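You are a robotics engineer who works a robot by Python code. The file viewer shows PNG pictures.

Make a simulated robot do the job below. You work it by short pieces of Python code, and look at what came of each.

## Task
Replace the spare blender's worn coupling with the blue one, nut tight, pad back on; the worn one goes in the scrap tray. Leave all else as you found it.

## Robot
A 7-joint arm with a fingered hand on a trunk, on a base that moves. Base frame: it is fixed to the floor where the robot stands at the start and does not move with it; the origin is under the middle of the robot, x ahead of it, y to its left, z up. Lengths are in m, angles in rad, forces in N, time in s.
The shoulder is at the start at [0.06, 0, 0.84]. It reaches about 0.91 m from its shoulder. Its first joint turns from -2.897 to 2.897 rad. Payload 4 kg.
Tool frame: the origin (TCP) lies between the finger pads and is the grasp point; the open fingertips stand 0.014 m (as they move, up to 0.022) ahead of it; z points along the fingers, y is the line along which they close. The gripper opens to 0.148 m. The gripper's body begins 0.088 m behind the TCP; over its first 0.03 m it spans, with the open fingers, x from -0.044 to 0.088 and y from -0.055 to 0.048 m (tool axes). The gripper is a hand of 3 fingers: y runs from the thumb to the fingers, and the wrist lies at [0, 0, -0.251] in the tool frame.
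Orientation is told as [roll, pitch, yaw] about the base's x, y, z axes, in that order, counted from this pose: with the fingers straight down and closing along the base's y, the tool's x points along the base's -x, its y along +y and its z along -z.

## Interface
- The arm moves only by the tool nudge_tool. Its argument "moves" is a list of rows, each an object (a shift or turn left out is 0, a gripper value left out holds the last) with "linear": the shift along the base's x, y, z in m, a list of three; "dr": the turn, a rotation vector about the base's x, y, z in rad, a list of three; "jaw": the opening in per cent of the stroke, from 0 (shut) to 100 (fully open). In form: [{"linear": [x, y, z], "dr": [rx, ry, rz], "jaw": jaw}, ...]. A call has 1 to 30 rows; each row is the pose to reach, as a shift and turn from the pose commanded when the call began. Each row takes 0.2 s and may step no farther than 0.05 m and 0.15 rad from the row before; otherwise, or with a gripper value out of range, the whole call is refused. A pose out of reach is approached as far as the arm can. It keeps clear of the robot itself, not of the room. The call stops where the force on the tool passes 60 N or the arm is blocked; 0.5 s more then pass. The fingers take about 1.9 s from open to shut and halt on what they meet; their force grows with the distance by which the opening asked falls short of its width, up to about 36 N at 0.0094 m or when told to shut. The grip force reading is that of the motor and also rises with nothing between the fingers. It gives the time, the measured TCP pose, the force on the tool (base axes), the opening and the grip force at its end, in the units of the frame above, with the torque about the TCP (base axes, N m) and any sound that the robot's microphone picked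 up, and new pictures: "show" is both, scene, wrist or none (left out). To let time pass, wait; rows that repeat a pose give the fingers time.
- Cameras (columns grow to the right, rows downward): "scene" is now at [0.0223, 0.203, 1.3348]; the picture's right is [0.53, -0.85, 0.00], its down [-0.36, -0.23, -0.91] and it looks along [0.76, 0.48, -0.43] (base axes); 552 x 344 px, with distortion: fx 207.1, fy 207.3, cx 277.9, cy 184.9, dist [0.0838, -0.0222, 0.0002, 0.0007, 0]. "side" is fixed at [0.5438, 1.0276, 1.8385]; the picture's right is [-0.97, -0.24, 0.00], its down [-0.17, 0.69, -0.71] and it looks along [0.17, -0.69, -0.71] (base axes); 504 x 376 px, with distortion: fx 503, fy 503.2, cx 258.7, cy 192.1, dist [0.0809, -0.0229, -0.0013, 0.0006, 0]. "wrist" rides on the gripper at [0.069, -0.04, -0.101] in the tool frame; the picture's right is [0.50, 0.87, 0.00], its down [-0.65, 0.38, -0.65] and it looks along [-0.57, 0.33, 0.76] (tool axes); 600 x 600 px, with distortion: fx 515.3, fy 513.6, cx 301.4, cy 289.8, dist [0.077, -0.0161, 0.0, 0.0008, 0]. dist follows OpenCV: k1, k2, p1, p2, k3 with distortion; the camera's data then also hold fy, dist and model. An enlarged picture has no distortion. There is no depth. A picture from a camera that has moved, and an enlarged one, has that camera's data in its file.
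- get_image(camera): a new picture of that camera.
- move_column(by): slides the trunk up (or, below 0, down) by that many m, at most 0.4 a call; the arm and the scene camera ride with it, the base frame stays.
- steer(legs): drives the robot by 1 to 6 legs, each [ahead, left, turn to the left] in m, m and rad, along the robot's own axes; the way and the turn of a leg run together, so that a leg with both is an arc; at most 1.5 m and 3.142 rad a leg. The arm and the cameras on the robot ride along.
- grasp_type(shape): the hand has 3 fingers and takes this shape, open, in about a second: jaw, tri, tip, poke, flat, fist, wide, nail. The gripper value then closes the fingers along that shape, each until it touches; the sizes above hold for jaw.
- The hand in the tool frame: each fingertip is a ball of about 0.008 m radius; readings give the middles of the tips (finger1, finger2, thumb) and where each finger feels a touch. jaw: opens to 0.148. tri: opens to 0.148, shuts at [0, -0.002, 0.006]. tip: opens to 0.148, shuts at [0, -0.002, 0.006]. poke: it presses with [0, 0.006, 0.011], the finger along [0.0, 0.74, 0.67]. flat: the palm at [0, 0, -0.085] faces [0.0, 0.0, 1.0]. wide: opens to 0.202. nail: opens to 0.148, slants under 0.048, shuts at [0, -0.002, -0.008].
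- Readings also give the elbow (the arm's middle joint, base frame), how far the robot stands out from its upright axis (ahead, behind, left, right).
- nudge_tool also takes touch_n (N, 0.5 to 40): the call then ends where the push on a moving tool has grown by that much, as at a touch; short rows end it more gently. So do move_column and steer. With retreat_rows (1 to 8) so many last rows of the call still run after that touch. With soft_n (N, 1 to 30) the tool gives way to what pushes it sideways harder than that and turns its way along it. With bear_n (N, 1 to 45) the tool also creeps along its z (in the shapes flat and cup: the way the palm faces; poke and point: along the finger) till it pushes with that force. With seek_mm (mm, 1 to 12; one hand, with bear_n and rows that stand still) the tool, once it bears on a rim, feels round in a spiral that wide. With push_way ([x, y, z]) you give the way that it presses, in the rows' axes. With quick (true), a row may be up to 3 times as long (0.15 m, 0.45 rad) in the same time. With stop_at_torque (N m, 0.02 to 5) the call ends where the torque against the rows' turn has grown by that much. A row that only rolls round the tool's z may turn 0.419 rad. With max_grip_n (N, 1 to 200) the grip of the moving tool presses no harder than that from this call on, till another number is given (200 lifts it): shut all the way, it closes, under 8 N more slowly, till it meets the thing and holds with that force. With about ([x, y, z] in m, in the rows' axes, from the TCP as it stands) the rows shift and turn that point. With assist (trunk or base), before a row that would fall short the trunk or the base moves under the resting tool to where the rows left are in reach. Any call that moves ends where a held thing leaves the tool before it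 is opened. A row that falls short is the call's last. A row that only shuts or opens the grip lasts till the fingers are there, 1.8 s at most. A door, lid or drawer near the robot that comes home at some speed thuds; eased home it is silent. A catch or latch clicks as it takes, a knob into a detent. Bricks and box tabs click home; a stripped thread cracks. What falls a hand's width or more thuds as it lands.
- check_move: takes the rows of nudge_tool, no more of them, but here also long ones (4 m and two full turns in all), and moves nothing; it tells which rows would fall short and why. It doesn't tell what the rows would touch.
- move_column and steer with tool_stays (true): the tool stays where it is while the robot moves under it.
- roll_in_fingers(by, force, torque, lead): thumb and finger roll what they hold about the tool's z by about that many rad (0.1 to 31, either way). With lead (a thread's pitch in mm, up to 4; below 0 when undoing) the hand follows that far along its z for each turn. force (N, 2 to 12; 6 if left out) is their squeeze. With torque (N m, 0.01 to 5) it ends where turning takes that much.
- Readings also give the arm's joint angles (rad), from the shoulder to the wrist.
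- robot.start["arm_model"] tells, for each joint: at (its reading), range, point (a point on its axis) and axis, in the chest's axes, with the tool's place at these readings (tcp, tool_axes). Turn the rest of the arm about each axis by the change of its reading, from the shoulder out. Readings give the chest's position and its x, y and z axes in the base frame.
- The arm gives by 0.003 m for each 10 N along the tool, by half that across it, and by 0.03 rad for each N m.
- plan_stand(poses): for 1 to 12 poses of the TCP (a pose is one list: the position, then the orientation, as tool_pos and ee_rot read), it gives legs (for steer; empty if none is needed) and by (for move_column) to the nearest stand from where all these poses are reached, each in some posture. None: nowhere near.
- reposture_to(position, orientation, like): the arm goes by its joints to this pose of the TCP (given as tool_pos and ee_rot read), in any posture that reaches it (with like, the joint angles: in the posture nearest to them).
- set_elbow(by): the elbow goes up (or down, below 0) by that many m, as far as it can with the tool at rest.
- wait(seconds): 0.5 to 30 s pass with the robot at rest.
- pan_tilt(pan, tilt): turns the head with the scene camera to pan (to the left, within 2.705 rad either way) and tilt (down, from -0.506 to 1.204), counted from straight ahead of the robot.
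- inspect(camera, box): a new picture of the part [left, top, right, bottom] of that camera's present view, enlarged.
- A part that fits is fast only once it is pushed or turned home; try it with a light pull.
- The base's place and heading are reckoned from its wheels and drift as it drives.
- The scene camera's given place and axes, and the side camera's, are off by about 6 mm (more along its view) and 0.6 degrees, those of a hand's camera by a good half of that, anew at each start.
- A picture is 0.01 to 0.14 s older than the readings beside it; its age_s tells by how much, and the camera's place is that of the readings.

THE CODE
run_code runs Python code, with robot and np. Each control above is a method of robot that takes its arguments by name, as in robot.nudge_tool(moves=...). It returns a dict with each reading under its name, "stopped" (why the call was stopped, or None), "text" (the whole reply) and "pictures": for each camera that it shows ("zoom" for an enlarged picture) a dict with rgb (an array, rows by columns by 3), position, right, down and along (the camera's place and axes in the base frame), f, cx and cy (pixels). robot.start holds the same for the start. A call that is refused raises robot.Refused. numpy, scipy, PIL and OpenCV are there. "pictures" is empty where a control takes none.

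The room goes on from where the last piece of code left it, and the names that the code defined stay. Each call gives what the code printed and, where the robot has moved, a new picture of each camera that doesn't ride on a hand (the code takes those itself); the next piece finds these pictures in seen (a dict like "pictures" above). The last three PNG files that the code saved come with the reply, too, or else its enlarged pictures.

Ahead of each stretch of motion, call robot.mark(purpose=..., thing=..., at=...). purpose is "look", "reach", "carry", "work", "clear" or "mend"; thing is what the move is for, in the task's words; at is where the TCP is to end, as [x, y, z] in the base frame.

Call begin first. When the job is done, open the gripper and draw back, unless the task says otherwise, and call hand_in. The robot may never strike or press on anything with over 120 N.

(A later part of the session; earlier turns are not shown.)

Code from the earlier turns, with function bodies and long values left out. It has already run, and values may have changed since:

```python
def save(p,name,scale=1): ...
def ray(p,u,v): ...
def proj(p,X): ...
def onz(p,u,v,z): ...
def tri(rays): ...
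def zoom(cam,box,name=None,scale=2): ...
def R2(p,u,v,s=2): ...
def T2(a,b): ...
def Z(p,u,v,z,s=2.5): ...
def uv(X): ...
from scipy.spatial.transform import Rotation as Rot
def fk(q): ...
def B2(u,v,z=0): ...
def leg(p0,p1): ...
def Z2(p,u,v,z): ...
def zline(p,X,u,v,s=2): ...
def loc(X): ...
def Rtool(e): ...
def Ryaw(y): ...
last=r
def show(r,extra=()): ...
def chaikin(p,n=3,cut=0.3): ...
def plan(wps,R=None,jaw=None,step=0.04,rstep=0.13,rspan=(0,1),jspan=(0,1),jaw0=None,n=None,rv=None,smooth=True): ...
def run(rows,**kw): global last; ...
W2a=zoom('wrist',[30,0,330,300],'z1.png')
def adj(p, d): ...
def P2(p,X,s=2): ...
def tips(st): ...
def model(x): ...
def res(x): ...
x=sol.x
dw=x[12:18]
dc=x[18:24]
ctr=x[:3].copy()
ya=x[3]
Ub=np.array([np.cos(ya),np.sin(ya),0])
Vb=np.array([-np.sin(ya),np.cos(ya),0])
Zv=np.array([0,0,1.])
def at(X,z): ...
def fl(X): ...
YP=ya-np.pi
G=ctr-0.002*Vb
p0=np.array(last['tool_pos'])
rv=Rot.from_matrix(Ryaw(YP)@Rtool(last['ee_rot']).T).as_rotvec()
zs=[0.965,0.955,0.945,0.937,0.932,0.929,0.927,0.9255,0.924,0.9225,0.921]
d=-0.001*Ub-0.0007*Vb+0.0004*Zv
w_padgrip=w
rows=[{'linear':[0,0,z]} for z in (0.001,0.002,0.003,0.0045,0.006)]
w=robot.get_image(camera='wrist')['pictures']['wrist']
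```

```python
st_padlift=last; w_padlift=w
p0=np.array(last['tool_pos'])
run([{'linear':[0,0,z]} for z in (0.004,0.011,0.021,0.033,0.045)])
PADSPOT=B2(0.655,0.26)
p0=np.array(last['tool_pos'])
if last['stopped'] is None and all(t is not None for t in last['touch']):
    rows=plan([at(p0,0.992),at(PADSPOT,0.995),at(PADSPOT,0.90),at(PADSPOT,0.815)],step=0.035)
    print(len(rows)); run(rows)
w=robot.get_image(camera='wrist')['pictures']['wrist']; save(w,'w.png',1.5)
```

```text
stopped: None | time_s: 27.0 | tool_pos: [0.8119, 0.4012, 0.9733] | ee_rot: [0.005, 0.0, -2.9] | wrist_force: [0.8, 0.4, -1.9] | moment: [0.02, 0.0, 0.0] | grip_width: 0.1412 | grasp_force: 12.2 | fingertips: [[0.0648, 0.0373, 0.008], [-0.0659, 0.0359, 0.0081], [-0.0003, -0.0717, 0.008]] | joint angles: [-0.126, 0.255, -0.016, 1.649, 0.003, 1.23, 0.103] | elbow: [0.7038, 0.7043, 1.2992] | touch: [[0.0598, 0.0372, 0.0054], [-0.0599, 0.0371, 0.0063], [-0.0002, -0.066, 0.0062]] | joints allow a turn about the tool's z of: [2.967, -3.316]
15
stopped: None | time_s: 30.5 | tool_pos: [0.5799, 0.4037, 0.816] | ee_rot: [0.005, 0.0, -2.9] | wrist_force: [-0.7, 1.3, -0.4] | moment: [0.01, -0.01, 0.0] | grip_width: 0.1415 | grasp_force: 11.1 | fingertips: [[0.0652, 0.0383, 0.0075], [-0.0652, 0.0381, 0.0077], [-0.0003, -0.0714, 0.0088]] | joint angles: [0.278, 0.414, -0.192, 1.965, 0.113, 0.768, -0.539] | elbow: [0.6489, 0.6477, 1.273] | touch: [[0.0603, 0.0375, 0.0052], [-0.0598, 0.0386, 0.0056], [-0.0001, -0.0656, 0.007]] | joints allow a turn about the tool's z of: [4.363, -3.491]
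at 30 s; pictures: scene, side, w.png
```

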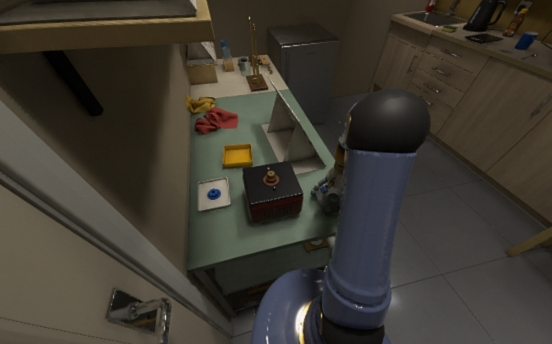

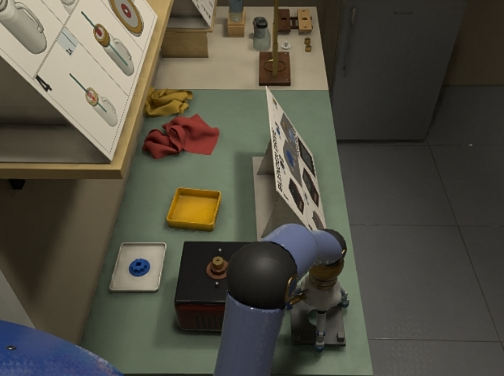

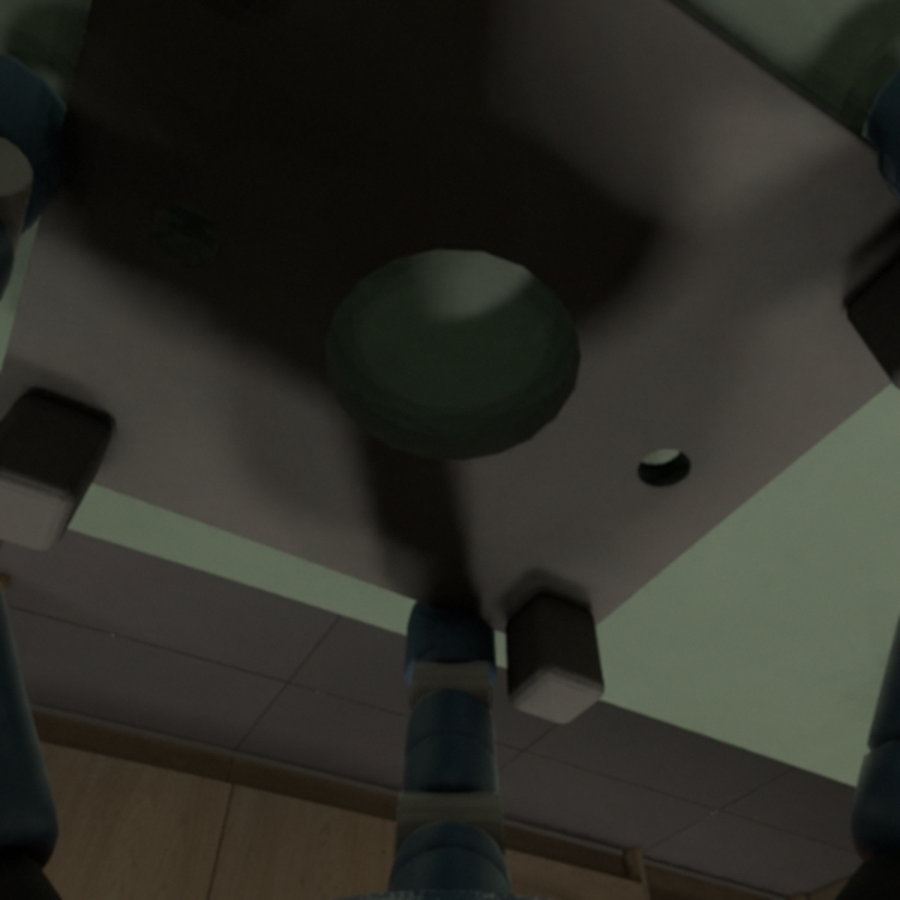

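```python
rows=[{'linear':[0,0,-z]} for z in (0.005,0.01,0.014,0.017,0.019,0.021,0.023,0.025,0.027,0.029)]
run(rows,touch_n=3)
st_paddown=last
if last['stopped']:
    robot.mark(purpose='clear',thing='the pad',at=fl(at(last['tool_pos'],0.85)))
    run([{'linear':[0,0,0],'jaw':100}])
w_paddown=robot.get_image(camera='wrist')['pictures']['wrist']; save(w_paddown,'w.png',1.5)
C3=zoom('scene',[250,163,296,193],'z2.png'); A3=zoom('side',[184,240,256,294],'z3.png')
```

```text
stopped: stopped in row 8: the force on the tool changed by as much as was asked; the commanded pose now lies on the row's line, as far along as the tool got | time_s: 32.5 | tool_pos: [0.5767, 0.4031, 0.7963] | ee_rot: [0.004, -0.002, -2.9] | wrist_force: [-0.8, 0.5, -0.7] | moment: [0.06, 0.04, -0.01] | grip_width: 0.1417 | grasp_force: 11.7 | fingertips: [[0.0652, 0.0383, 0.0075], [-0.0652, 0.0381, 0.0077], [-0.0003, -0.0714, 0.0088]] | joint angles: [0.29, 0.456, -0.183, 1.977, 0.124, 0.717, -0.553] | elbow: [0.6445, 0.6357, 1.2654] | touch: [[0.0606, 0.0373, 0.0054], [-0.0598, 0.0382, 0.0053], [0.0003, -0.0671, 0.0079]] | joints allow a turn about the tool's z of: [4.363, -3.491] | stopped in row 8: the force on the tool changed by as much as was asked; the commanded pose now lies on the row's line, as far along as the tool got
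stopped: None | time_s: 33.8 | tool_pos: [0.5767, 0.4029, 0.7964] | ee_rot: [0.004, 0.0, -2.9] | wrist_force: [0.2, -0.6, -0.5] | moment: [0.06, 0.01, 0.02] | grip_width: 0.1475 | grasp_force: 0.1 | fingertips: [[0.0685, 0.0383, 0.0077], [-0.0667, 0.0379, 0.0081], [0.0001, -0.0746, 0.0084]] | joint angles: [0.29, 0.456, -0.183, 1.976, 0.124, 0.717, -0.553] | elbow: [0.6445, 0.6357, 1.2654] | mean force: [-0.05, 0.05, -0.43] | touch: [[0.0608, 0.0373, 0.0055], [-0.0599, 0.0378, 0.0046], [0.0002, -0.0742, 0.0167]] | joints allow a turn about the tool's z of: [4.363, -3.491]
at 34 s; pictures: scene, side, w.png, z2.png, z3.png
```

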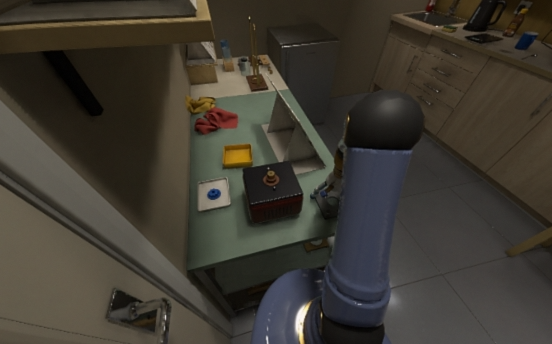

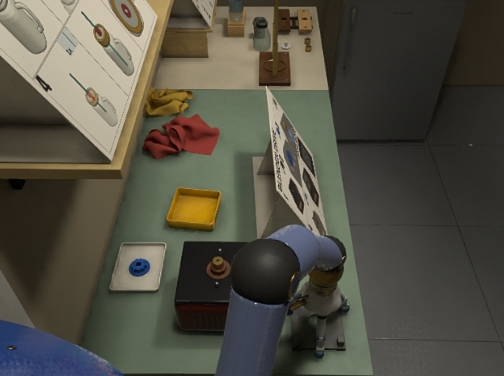

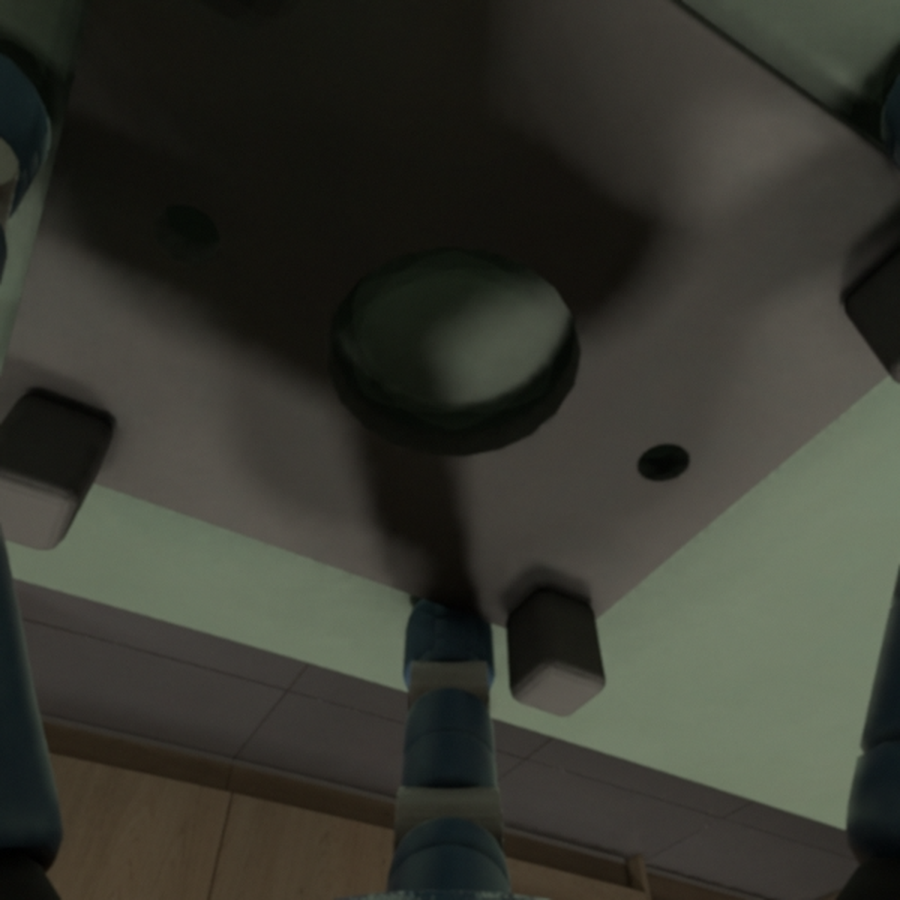

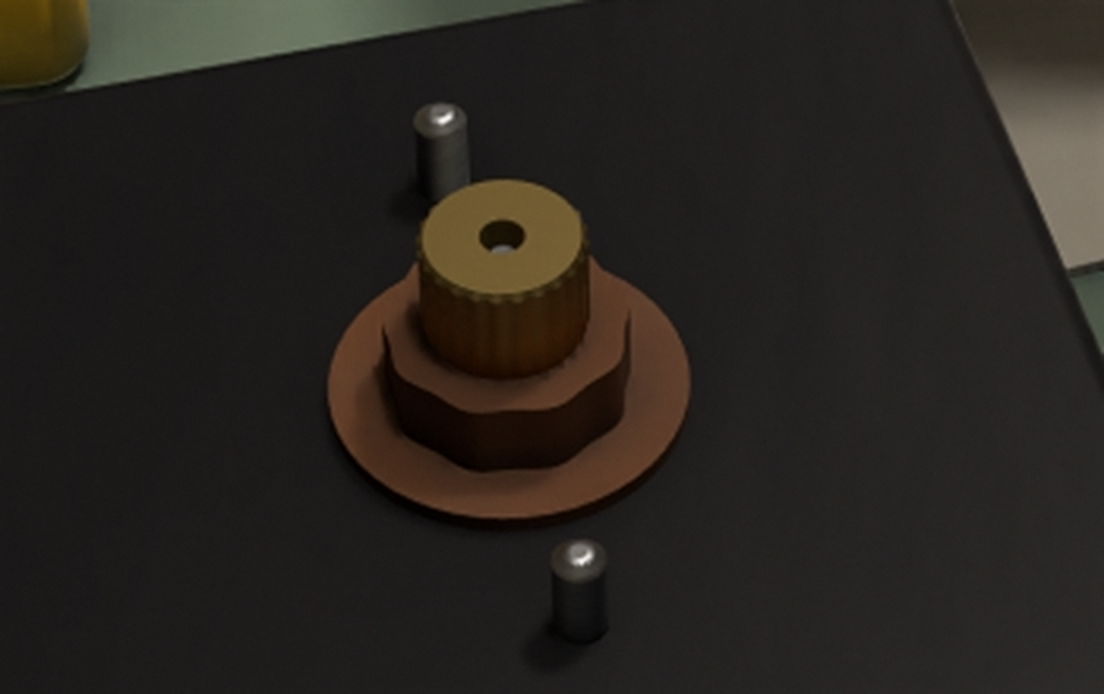

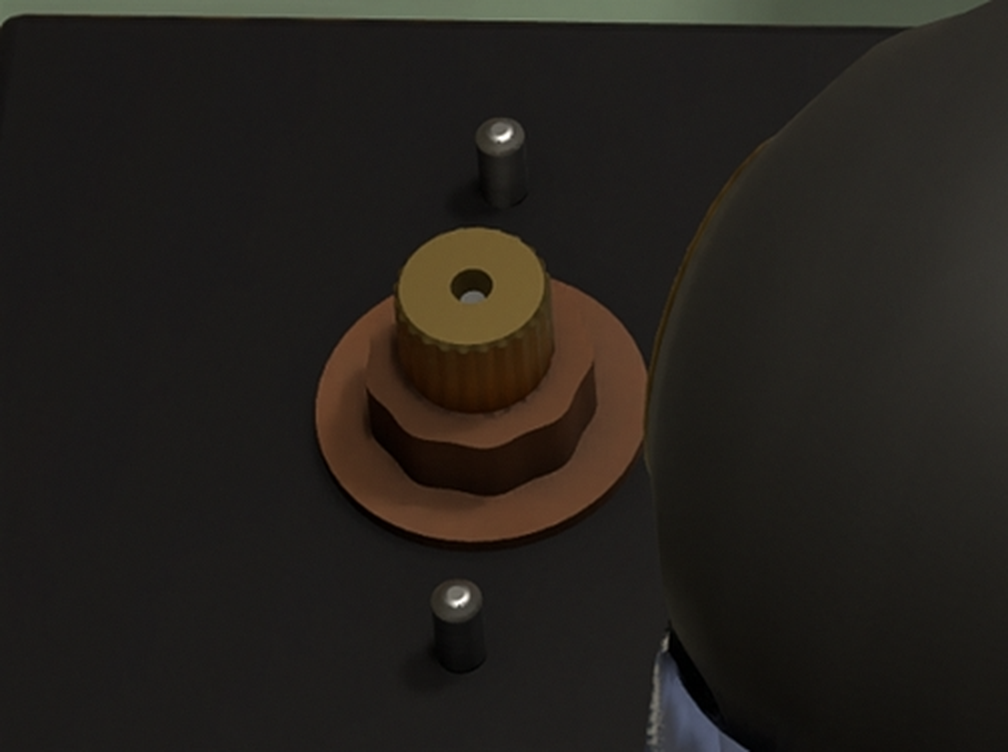

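```python
robot.mark(purpose='clear',thing='the pad',at=fl(at(last['tool_pos'],0.86)))
run([{'linear':[0,0,z]} for z in (0.003,0.008,0.018,0.034,0.052,0.064)])
w_padleft=robot.get_image(camera='wrist')['pictures']['wrist']; st_padleft=last; save(w_padleft,'w.png',2)
robot.mark(purpose='reach',thing='the nut',at=fl(at(ctr,0.943)))
last=robot.grasp_type(shape='tip'); show(last)
```

```text
stopped: None | time_s: 35.5 | tool_pos: [0.5781, 0.4036, 0.8611] | ee_rot: [0.005, -0.002, -2.9] | wrist_force: [0.2, 0.6, -1.6] | moment: [0.04, -0.01, 0.02] | grip_width: 0.1475 | grasp_force: 0.0 | fingertips: [[0.0666, 0.0391, 0.0074], [-0.0667, 0.0379, 0.0081], [0.0001, -0.0746, 0.0084]] | joint angles: [0.271, 0.333, -0.201, 1.922, 0.087, 0.888, -0.52] | elbow: [0.65, 0.6718, 1.2851] | touch: [[0.0563, 0.0384, -0.0177], [-0.0563, 0.0386, -0.0184], None] | joints allow a turn about the tool's z of: [4.363, -3.491]
stopped: None | time_s: 36.4 | tool_pos: [0.5769, 0.4055, 0.8607] | ee_rot: [0.005, 0.0, -2.9] | wrist_force: [-0.2, -0.2, -1.0] | moment: [0.03, 0.0, -0.01] | grip_width: 0.1455 | grasp_force: 0.1 | fingertips: [[0.0709, 0.0411, 0.0054], [-0.0707, 0.0407, 0.0056], [0.0007, -0.0809, 0.0058]] | joint angles: [0.272, 0.333, -0.201, 1.923, 0.087, 0.887, -0.522] | elbow: [0.65, 0.6718, 1.2851]
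at 36 s; pictures: scene, side, w.png
```

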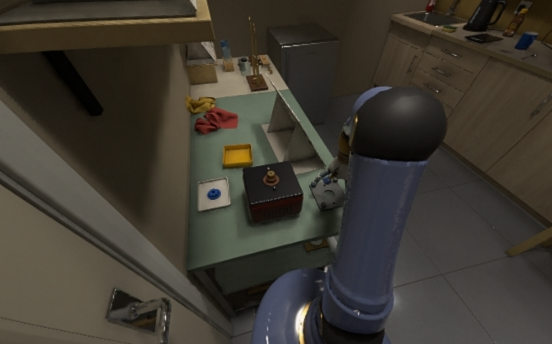

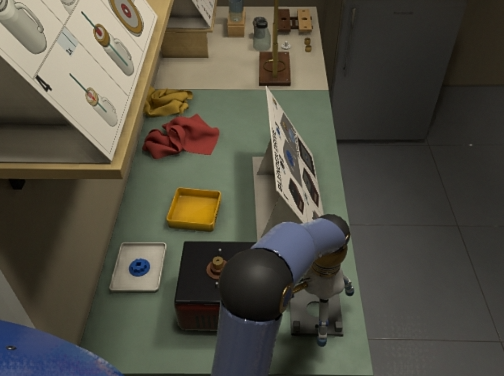

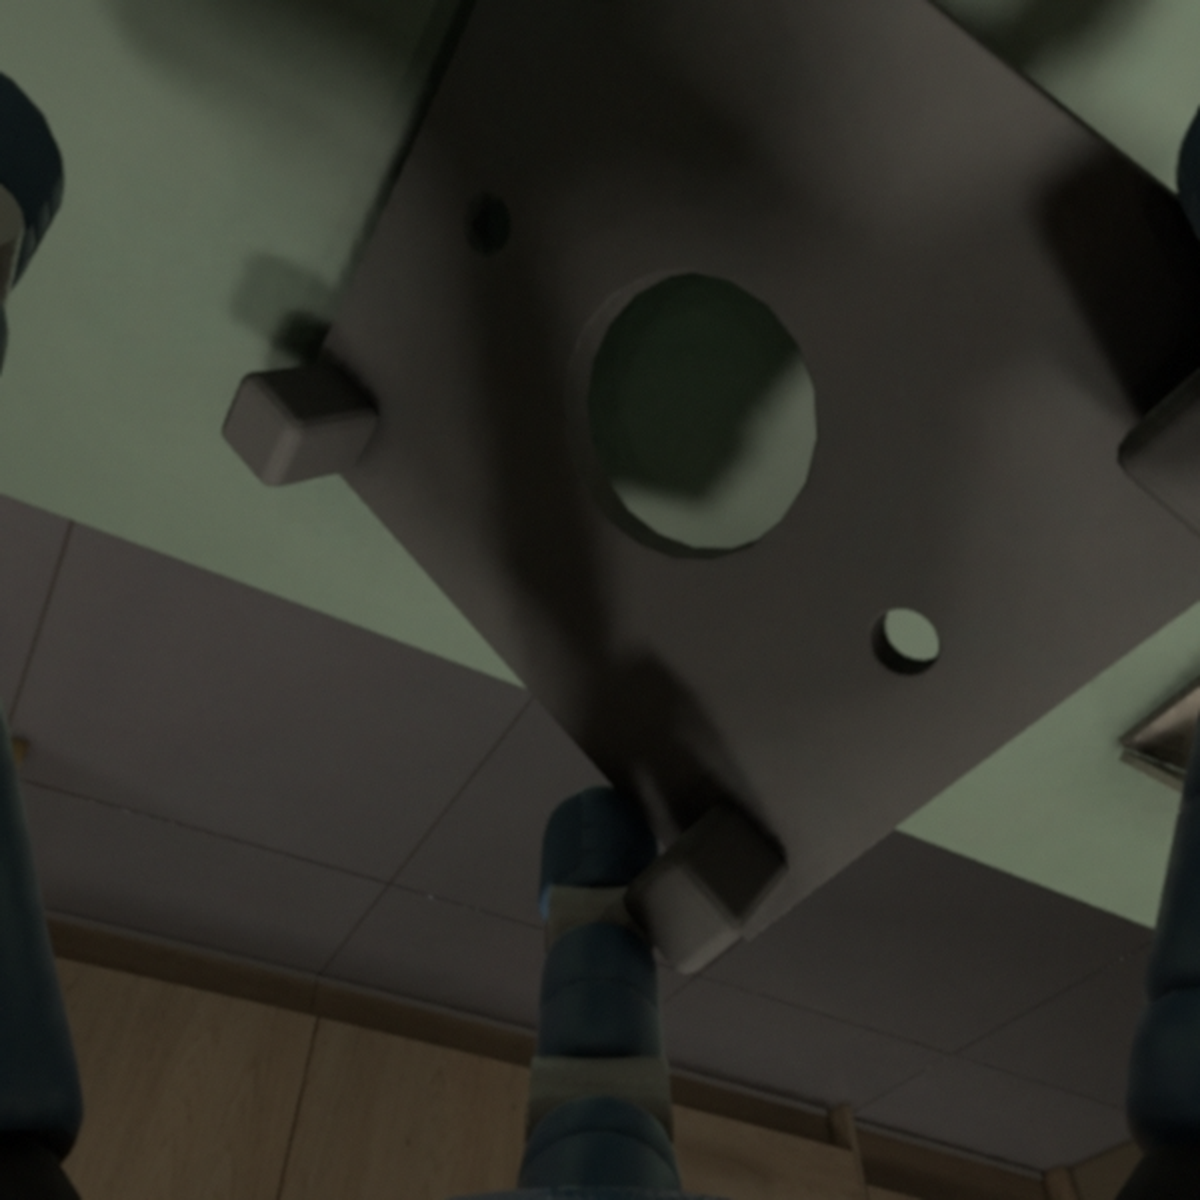

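```python
print(st_padleft['text']); print(last['text'])
w_padleft=robot.get_image(camera='wrist')['pictures']['wrist']; st_padleft=last; save(w_padleft,'w.png',2)
a=zoom('side',[270,280,376,360],'z2.png')
```

```text
time_s: 35.5
tool_pos: [0.5781, 0.4036, 0.8611]
ee_rot: [0.005, -0.002, -2.9]
wrist_force: [0.2, 0.6, -1.6]
moment: [0.04, -0.01, 0.02]
grip_width: 0.1475
grasp_force: 0.0
shape: jaw
fingertips: [[0.0666, 0.0391, 0.0074], [-0.0667, 0.0379, 0.0081], [0.0001, -0.0746, 0.0084]]
touch: [[0.0563, 0.0384, -0.0177], [-0.0563, 0.0386, -0.0184], -]
joint angles: [0.271, 0.333, -0.201, 1.922, 0.087, 0.888, -0.52]
elbow: [0.65, 0.6718, 1.2851]
joints allow a turn about the tool's z of: [4.363, -3.491]
trunk travel left (down, up): [-0.415, 0.175]
robot x, y, heading: [0.6486, 0.8751, -1.337]
stands out: [0.494, 0.294, 0.321, 0.285]
chest position: [0.6489, 0.8732, 0.9804]
chest axes: [[0.2337, -0.9723, -0.0002], [0.9723, 0.2337, 0.0], [0.0, -0.0002, 1.0]]
head pan, tilt: [-0.248, 0.852]
time_s: 36.4
tool_pos: [0.5769, 0.4055, 0.8607]
ee_rot: [0.005, 0.0, -2.9]
wrist_force: [-0.2, -0.2, -1.0]
moment: [0.03, 0.0, -0.01]
grip_width: 0.1455
grasp_force: 0.1
shape: tip
fingertips: [[0.0709, 0.0411, 0.0054], [-0.0707, 0.0407, 0.0056], [0.0007, -0.0809, 0.0058]]
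joint angles: [0.272, 0.333, -0.201, 1.923, 0.087, 0.887, -0.522]
elbow: [0.65, 0.6718, 1.2851]
trunk travel left (down, up): [-0.415, 0.175]
robot x, y, heading: [0.6486, 0.8751, -1.337]
stands out: [0.493, 0.294, 0.321, 0.285]
chest position: [0.6489, 0.8734, 0.9804]
chest axes: [[0.2336, -0.9723, 0.0], [0.9723, 0.2336, 0.0], [0.0, 0.0, 1.0]]
head pan, tilt: [-0.248, 0.852]
at 36 s; pictures: w.png, z2.png
```

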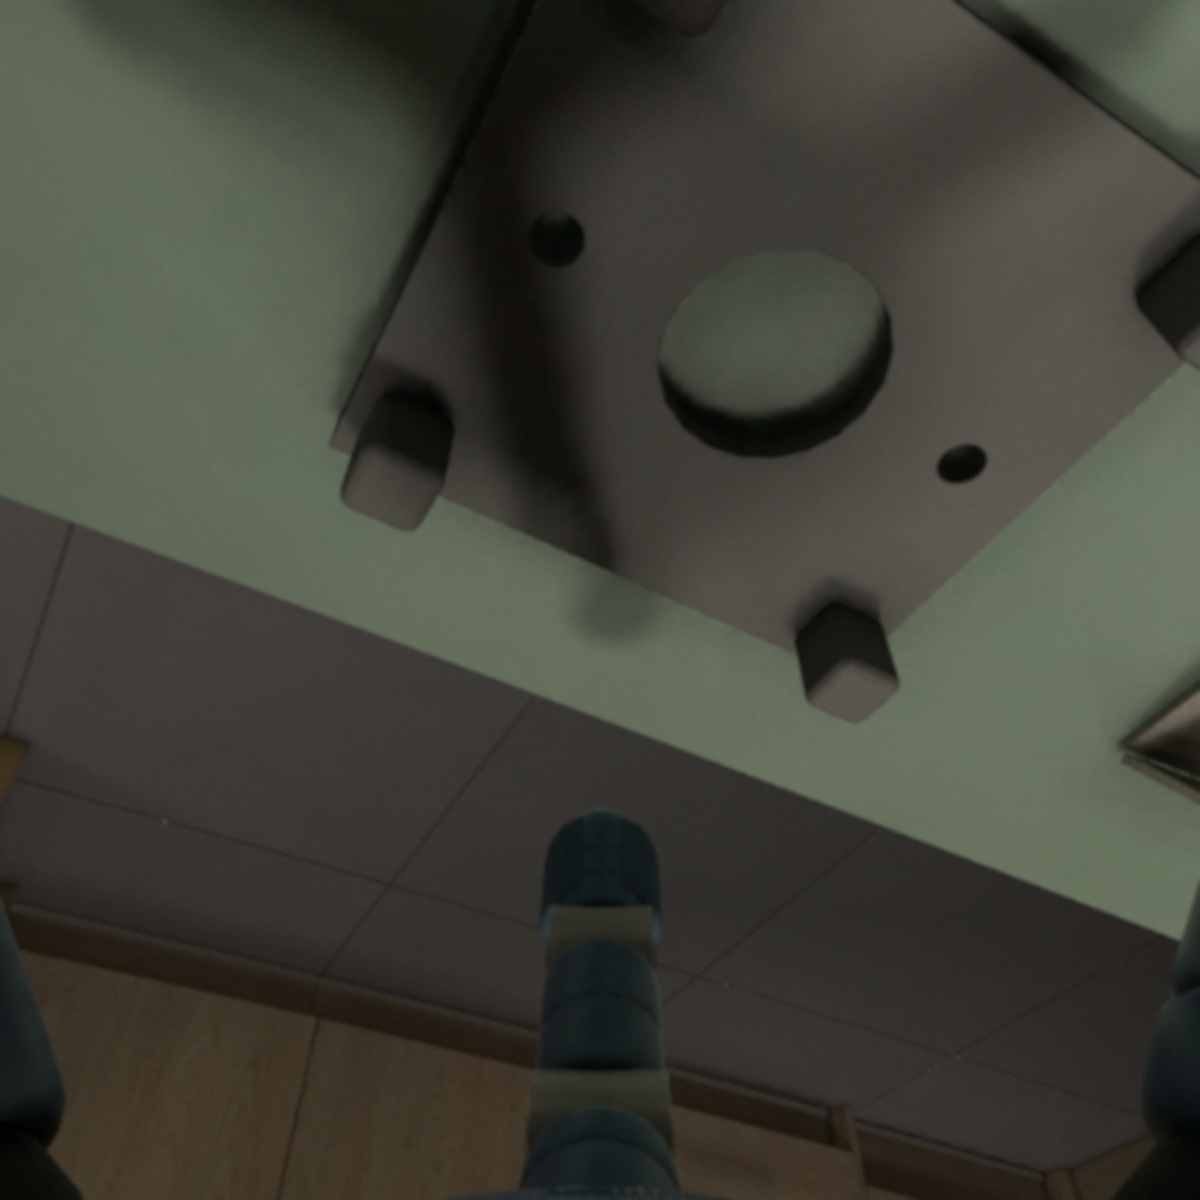

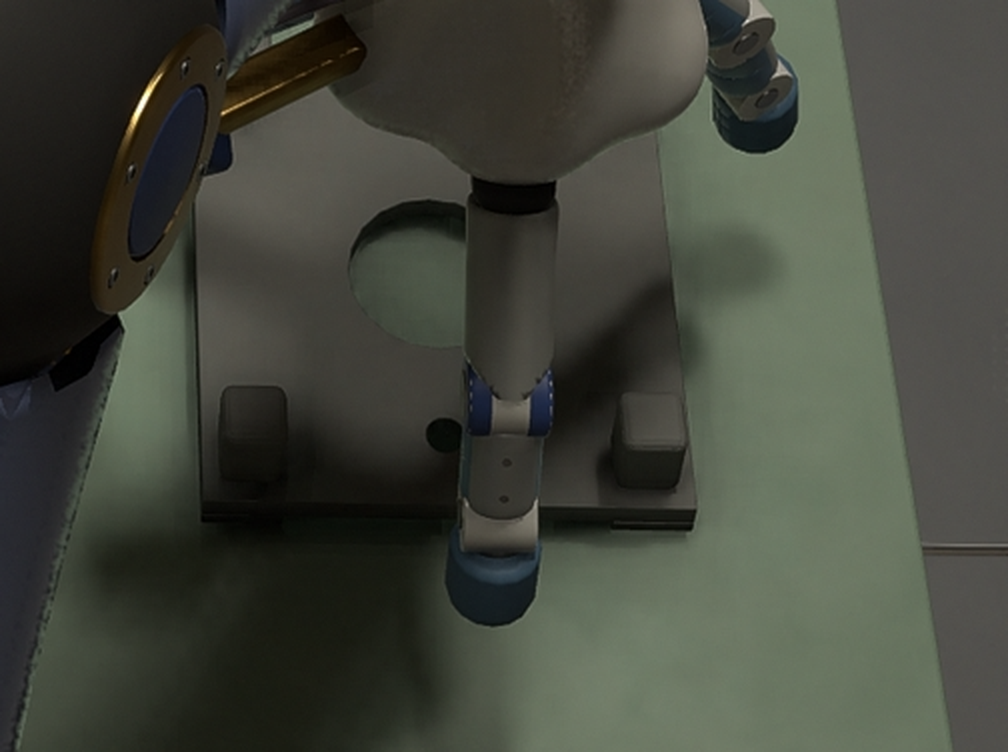

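```python
def wc(p): return adj(p,dw)
q=wc(w_padleft)
zb=0.7803
hl=Z2(q,557,240,zb+0.01);hr=Z2(q,961,463,zb+0.01);cfl=Z2(q,329,443,zb+0.01)
d=hl-hr; print('pad ctr',(hl+hr)/2,uv((hl+hr)/2),'yaw',np.degrees(np.arctan2(d[1],d[0]))-90,np.linalg.norm(d),'card corner',uv(Z2(q,1122,760,zb)))
# nut centre from the close views taken while gripping the pad
for p_,o in ((w_padgrip,(591,603)),(w_padlift,(594,579)),(W2a,(1080,747))): print('nut',Z2(wc(p_),*o,0.9425))
N=np.array([0.8122,0.4027,0])
p0=np.array(last['tool_pos'])
rows=plan([at(p0,0.99),at(N-0.06*Ub,1.0),at(N,1.0),at(N,0.972)],Ryaw(YP),jaw=30,jaw0=98,jspan=(0.1,0.85),step=0.035)
print(len(rows)); robot.mark(purpose='reach',thing='the nut',at=fl(at(N,0.943)))
run(rows)
st3=last
w3=robot.get_image(camera='wrist')['pictures']['wrist']; save(w3,'w.png',2)
C4=zoom('scene',[246,150,302,192],'z2.png')
```

```text
pad ctr [0.5874 0.371  0.7903] [0.6574 0.2248 0.7903] yaw 13.559965781587223 0.09153248615467964 card corner [0.6026 0.0681 0.7803]
nut [0.8112 0.4022 0.9425]
nut [0.8105 0.4029 0.9425]
nut [0.8119 0.4024 0.9425]
14
stopped: None | time_s: 39.7 | tool_pos: [0.8135, 0.4007, 0.9727] | ee_rot: [-0.001, -0.001, -2.911] | wrist_force: [0.1, 0.8, 0.0] | moment: [0.02, -0.02, 0.0] | grip_width: 0.0432 | grasp_force: 0.1 | fingertips: [[0.0215, 0.0115, 0.0037], [-0.0209, 0.0117, 0.0043], [0.0005, -0.0289, 0.0045]] | joint angles: [-0.12, 0.262, -0.009, 1.646, 0.002, 1.234, 0.117] | elbow: [0.704, 0.698, 1.2961] | joints allow a turn about the tool's z of: [2.967, -3.316]
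at 40 s; pictures: scene, side, w.png, z2.png
```

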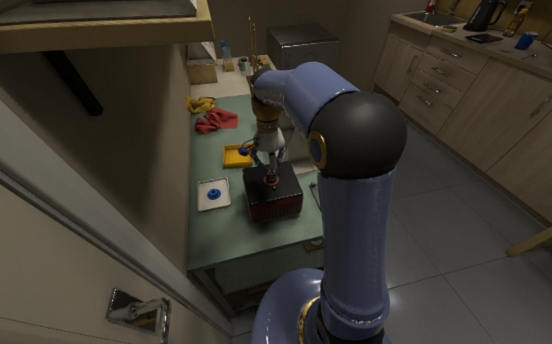

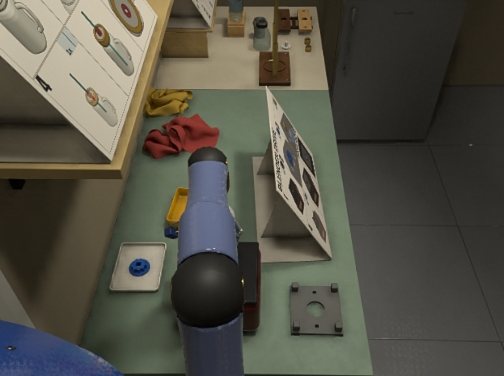

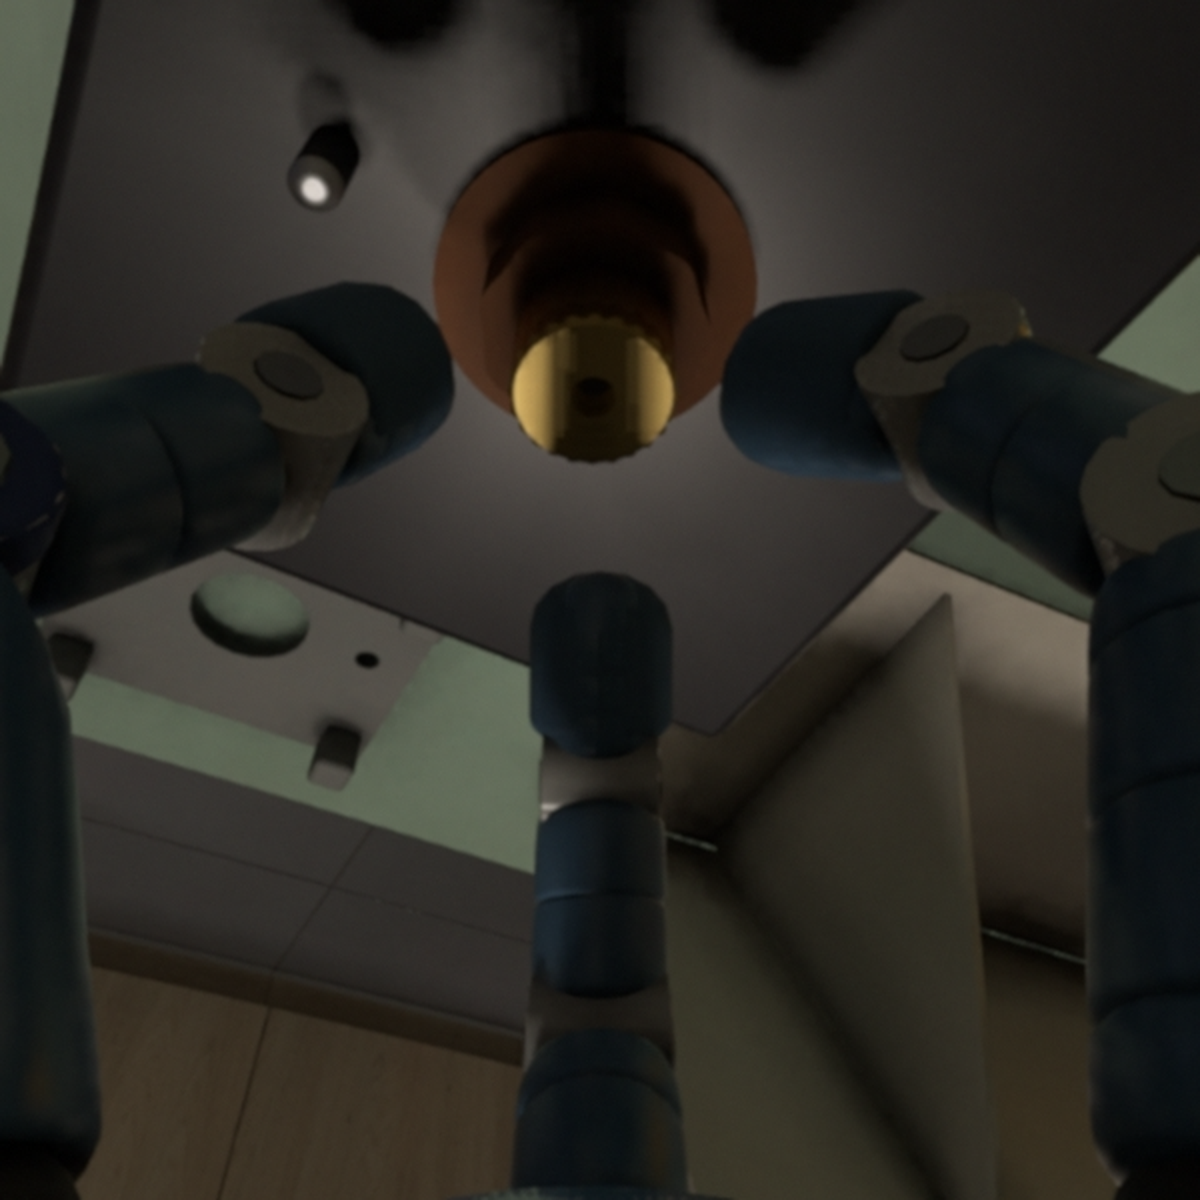

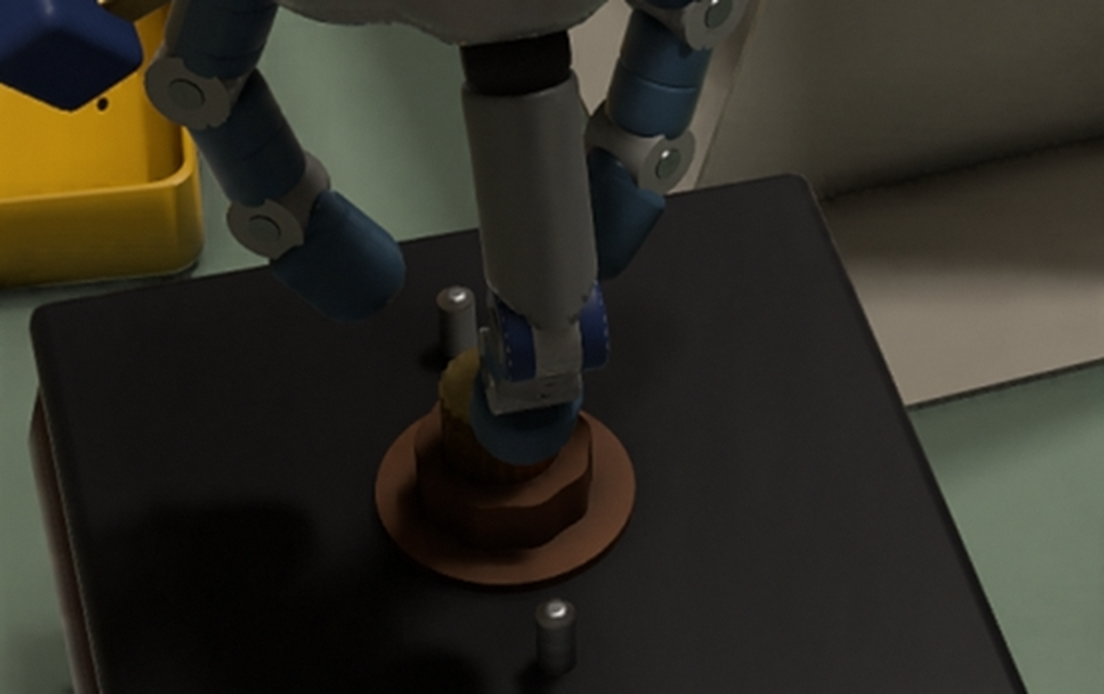

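```python
def cc(p): return adj(p,dc)
q=cc(C3); ZT=0.9095
Xn=Z2(q,502,236,0.9425); print('nut top',Xn)
for n,rad,pix in [('nut front top',0.012,(504,299)),('nut front bottom',0.012,(505,377)),('cpl top front',0.0172,(507,411)),('cpl bottom front',0.0172,(508,468)),('flange top',0.027,(510,518)),('flange bottom',0.027,(510,527))]:
    dirc=q['position']-Xn; dirc[2]=0; dirc/=np.linalg.norm(dirc)
    print(n,zline(q,Xn+rad*dirc,*pix))
print('nut by wrist',Z2(wc(w3),594,392,0.9425), 'pin',Z2(wc(w3),314,189,0.924)-0.0456*Vb)
```

```text
nut top [0.8122 0.4013 0.9425]
nut front top 0.9419827760098733
nut front bottom 0.9256540770001641
cpl top front 0.9240502835990021
cpl bottom front 0.9116766935520735
flange top 0.9118043219415531
flange bottom 0.909817031941281
nut by wrist [0.8133 0.4028 0.9425] pin [0.8127 0.4026 0.924 ]
at 40 s; pictures: none, as the robot has not moved
```

```python
N=np.array([0.8122,0.4025,0])
GN=at(N-0.002*Vb,0.940)
rows=plan([at(GN,0.96),GN],Ryaw(YP),step=0.012)
run(rows)
e=GN-np.array(last['tool_pos']); print(e)
run([{'linear':[0,0,0],'jaw':0}],max_grip_n=8)
w4=robot.get_image(camera='wrist')['pictures']['wrist']; save(w4,'w.png',2); st4=last
C5=zoom('scene',[246,150,302,192],'z2.png')
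```

```text
stopped: None | time_s: 41.0 | tool_pos: [0.811, 0.4015, 0.938] | ee_rot: [-0.001, -0.002, -2.901] | wrist_force: [-0.4, 0.5, 0.0] | moment: [-0.02, 0.01, -0.04] | grip_width: 0.0432 | grasp_force: 0.1 | fingertips: [[0.0264, 0.0143, 0.0055], [-0.0263, 0.015, 0.0051], [-0.0011, -0.0303, 0.0063]] | joint angles: [-0.117, 0.286, -0.007, 1.719, 0.002, 1.136, 0.105] | elbow: [0.7067, 0.6933, 1.2931] | joints allow a turn about the tool's z of: [3.84, -3.316]
[ 0.0017 -0.0009  0.002 ]
stopped: None | time_s: 42.2 | tool_pos: [0.811, 0.401, 0.9401] | ee_rot: [0.001, 0.002, -2.904] | wrist_force: [0.6, 0.0, 2.5] | moment: [-0.06, -0.05, -0.01] | grip_width: 0.0203 | grasp_force: 8.4 | fingertips: [[0.017, 0.0098, 0.0071], [-0.0177, 0.0098, 0.0057], [0.0, -0.0192, 0.0056]] | joint angles: [-0.115, 0.284, -0.007, 1.717, 0.003, 1.138, 0.103] | elbow: [0.7078, 0.6909, 1.2922] | mean force: [0.49, -0.23, 1.84] | touch: [[0.0165, 0.0077, 0.015], [-0.0175, 0.0067, 0.0153], [-0.0003, -0.013, 0.0073]] | joints allow a turn about the tool's z of: [3.84, -3.316]
at 42 s; pictures: scene, side, w.png, z2.png
```

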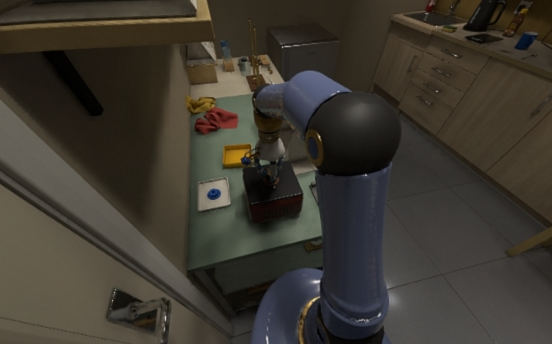

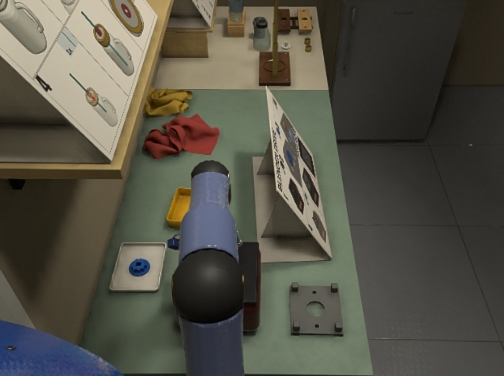

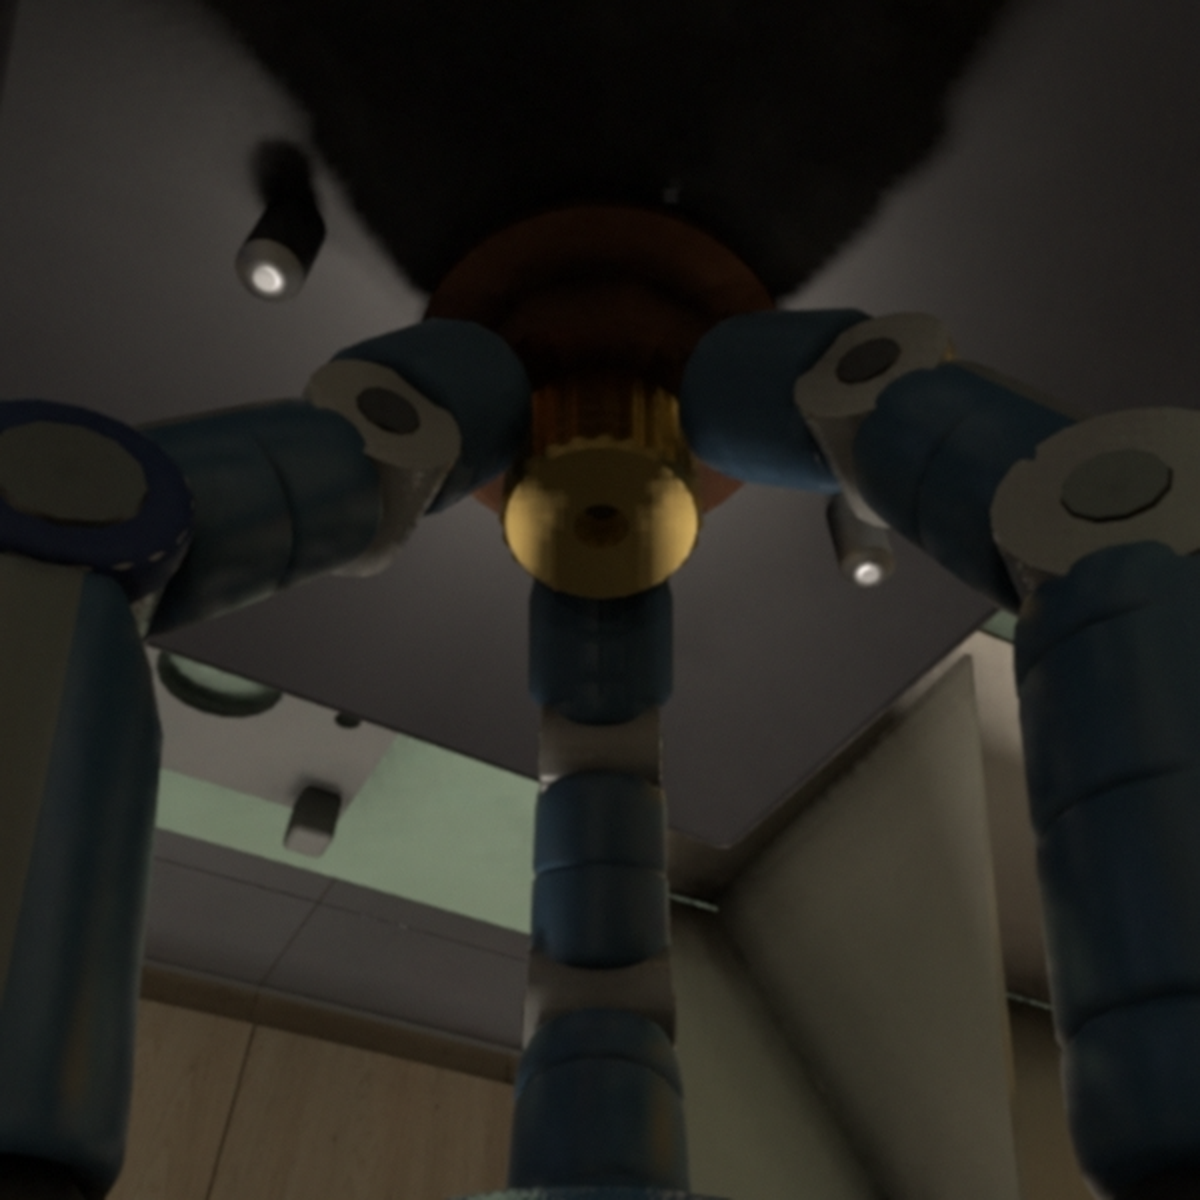

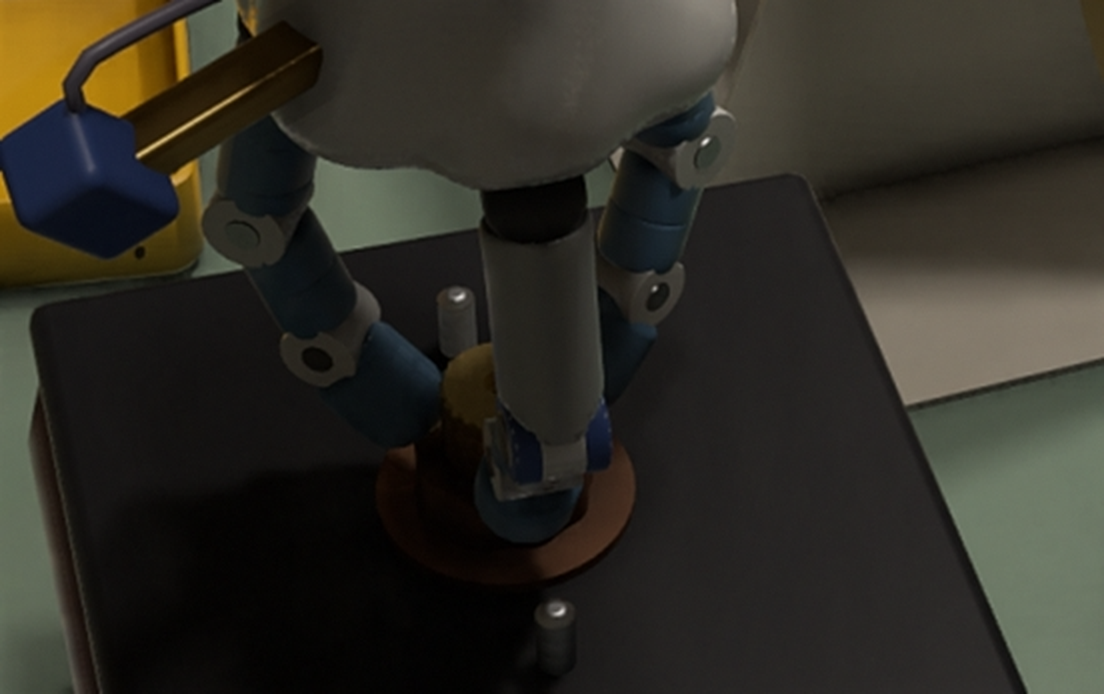

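```python
robot.mark(purpose='work',thing='the nut',at=fl(at(GN,0.943)))
run([{'linear':[0,0,0.0015],'jaw':19},{'linear':[0,0,0.0038],'jaw':19}])
C5a=zoom('scene',[256,160,286,190]); W5a=zoom('wrist',[200,160,400,360],'z1.png',1.5)
last=robot.roll_in_fingers(by=-6.28,force=10,lead=-1.0); print(last['text'])
W5b=zoom('wrist',[200,160,400,360],'z2.png',1.5)
C5=zoom('scene',[246,150,302,192],'z3.png')
```

```text
stopped: None | time_s: 43.1 | tool_pos: [0.8113, 0.4013, 0.9425] | ee_rot: [-0.001, 0.0, -2.904] | wrist_force: [-0.5, 0.1, 0.2] | moment: [-0.01, -0.01, 0.01] | grip_width: 0.0282 | grasp_force: 0.1 | fingertips: [[0.0187, 0.0107, 0.0055], [-0.0188, 0.0108, 0.0055], [0.0001, -0.0229, 0.0061]] | joint angles: [-0.117, 0.284, -0.007, 1.71, 0.002, 1.147, 0.105] | elbow: [0.7078, 0.6909, 1.2922] | joints allow a turn about the tool's z of: [3.84, -3.316]
time_s: 78.9
tool_pos: [0.8123, 0.4016, 0.9422]
ee_rot: [0.002, 0.004, -2.904]
wrist_force: [-1.4, -0.1, -0.2]
mean force: [-0.32, 0.12, 0.03]
moment: [0.0, 0.01, 0.0]
grip_width: 0.0281
grasp_force: 0.1
shape: tip
fingertips: [[0.0196, 0.0103, 0.0055], [-0.0188, 0.0108, 0.0055], [0.0004, -0.0215, 0.0052]]
joint angles: [-0.099, 0.279, 0.012, 1.717, 0.0, 1.14, 0.106]
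elbow: [0.7029, 0.6935, 1.2919]
trunk travel left (down, up): [-0.415, 0.175]
robot x, y, heading: [0.6486, 0.8751, -1.337]
stands out: [0.544, 0.294, 0.321, 0.285]
chest position: [0.649, 0.8734, 0.9804]
chest axes: [[0.2337, -0.9723, -0.0001], [0.9723, 0.2337, -0.0001], [0.0001, 0.0, 1.0]]
head pan, tilt: [-0.248, 0.852]
fingers rolled: -6.283
strokes: 4
at 79 s; pictures: scene, side, z1.png, z2.png, z3.png
```

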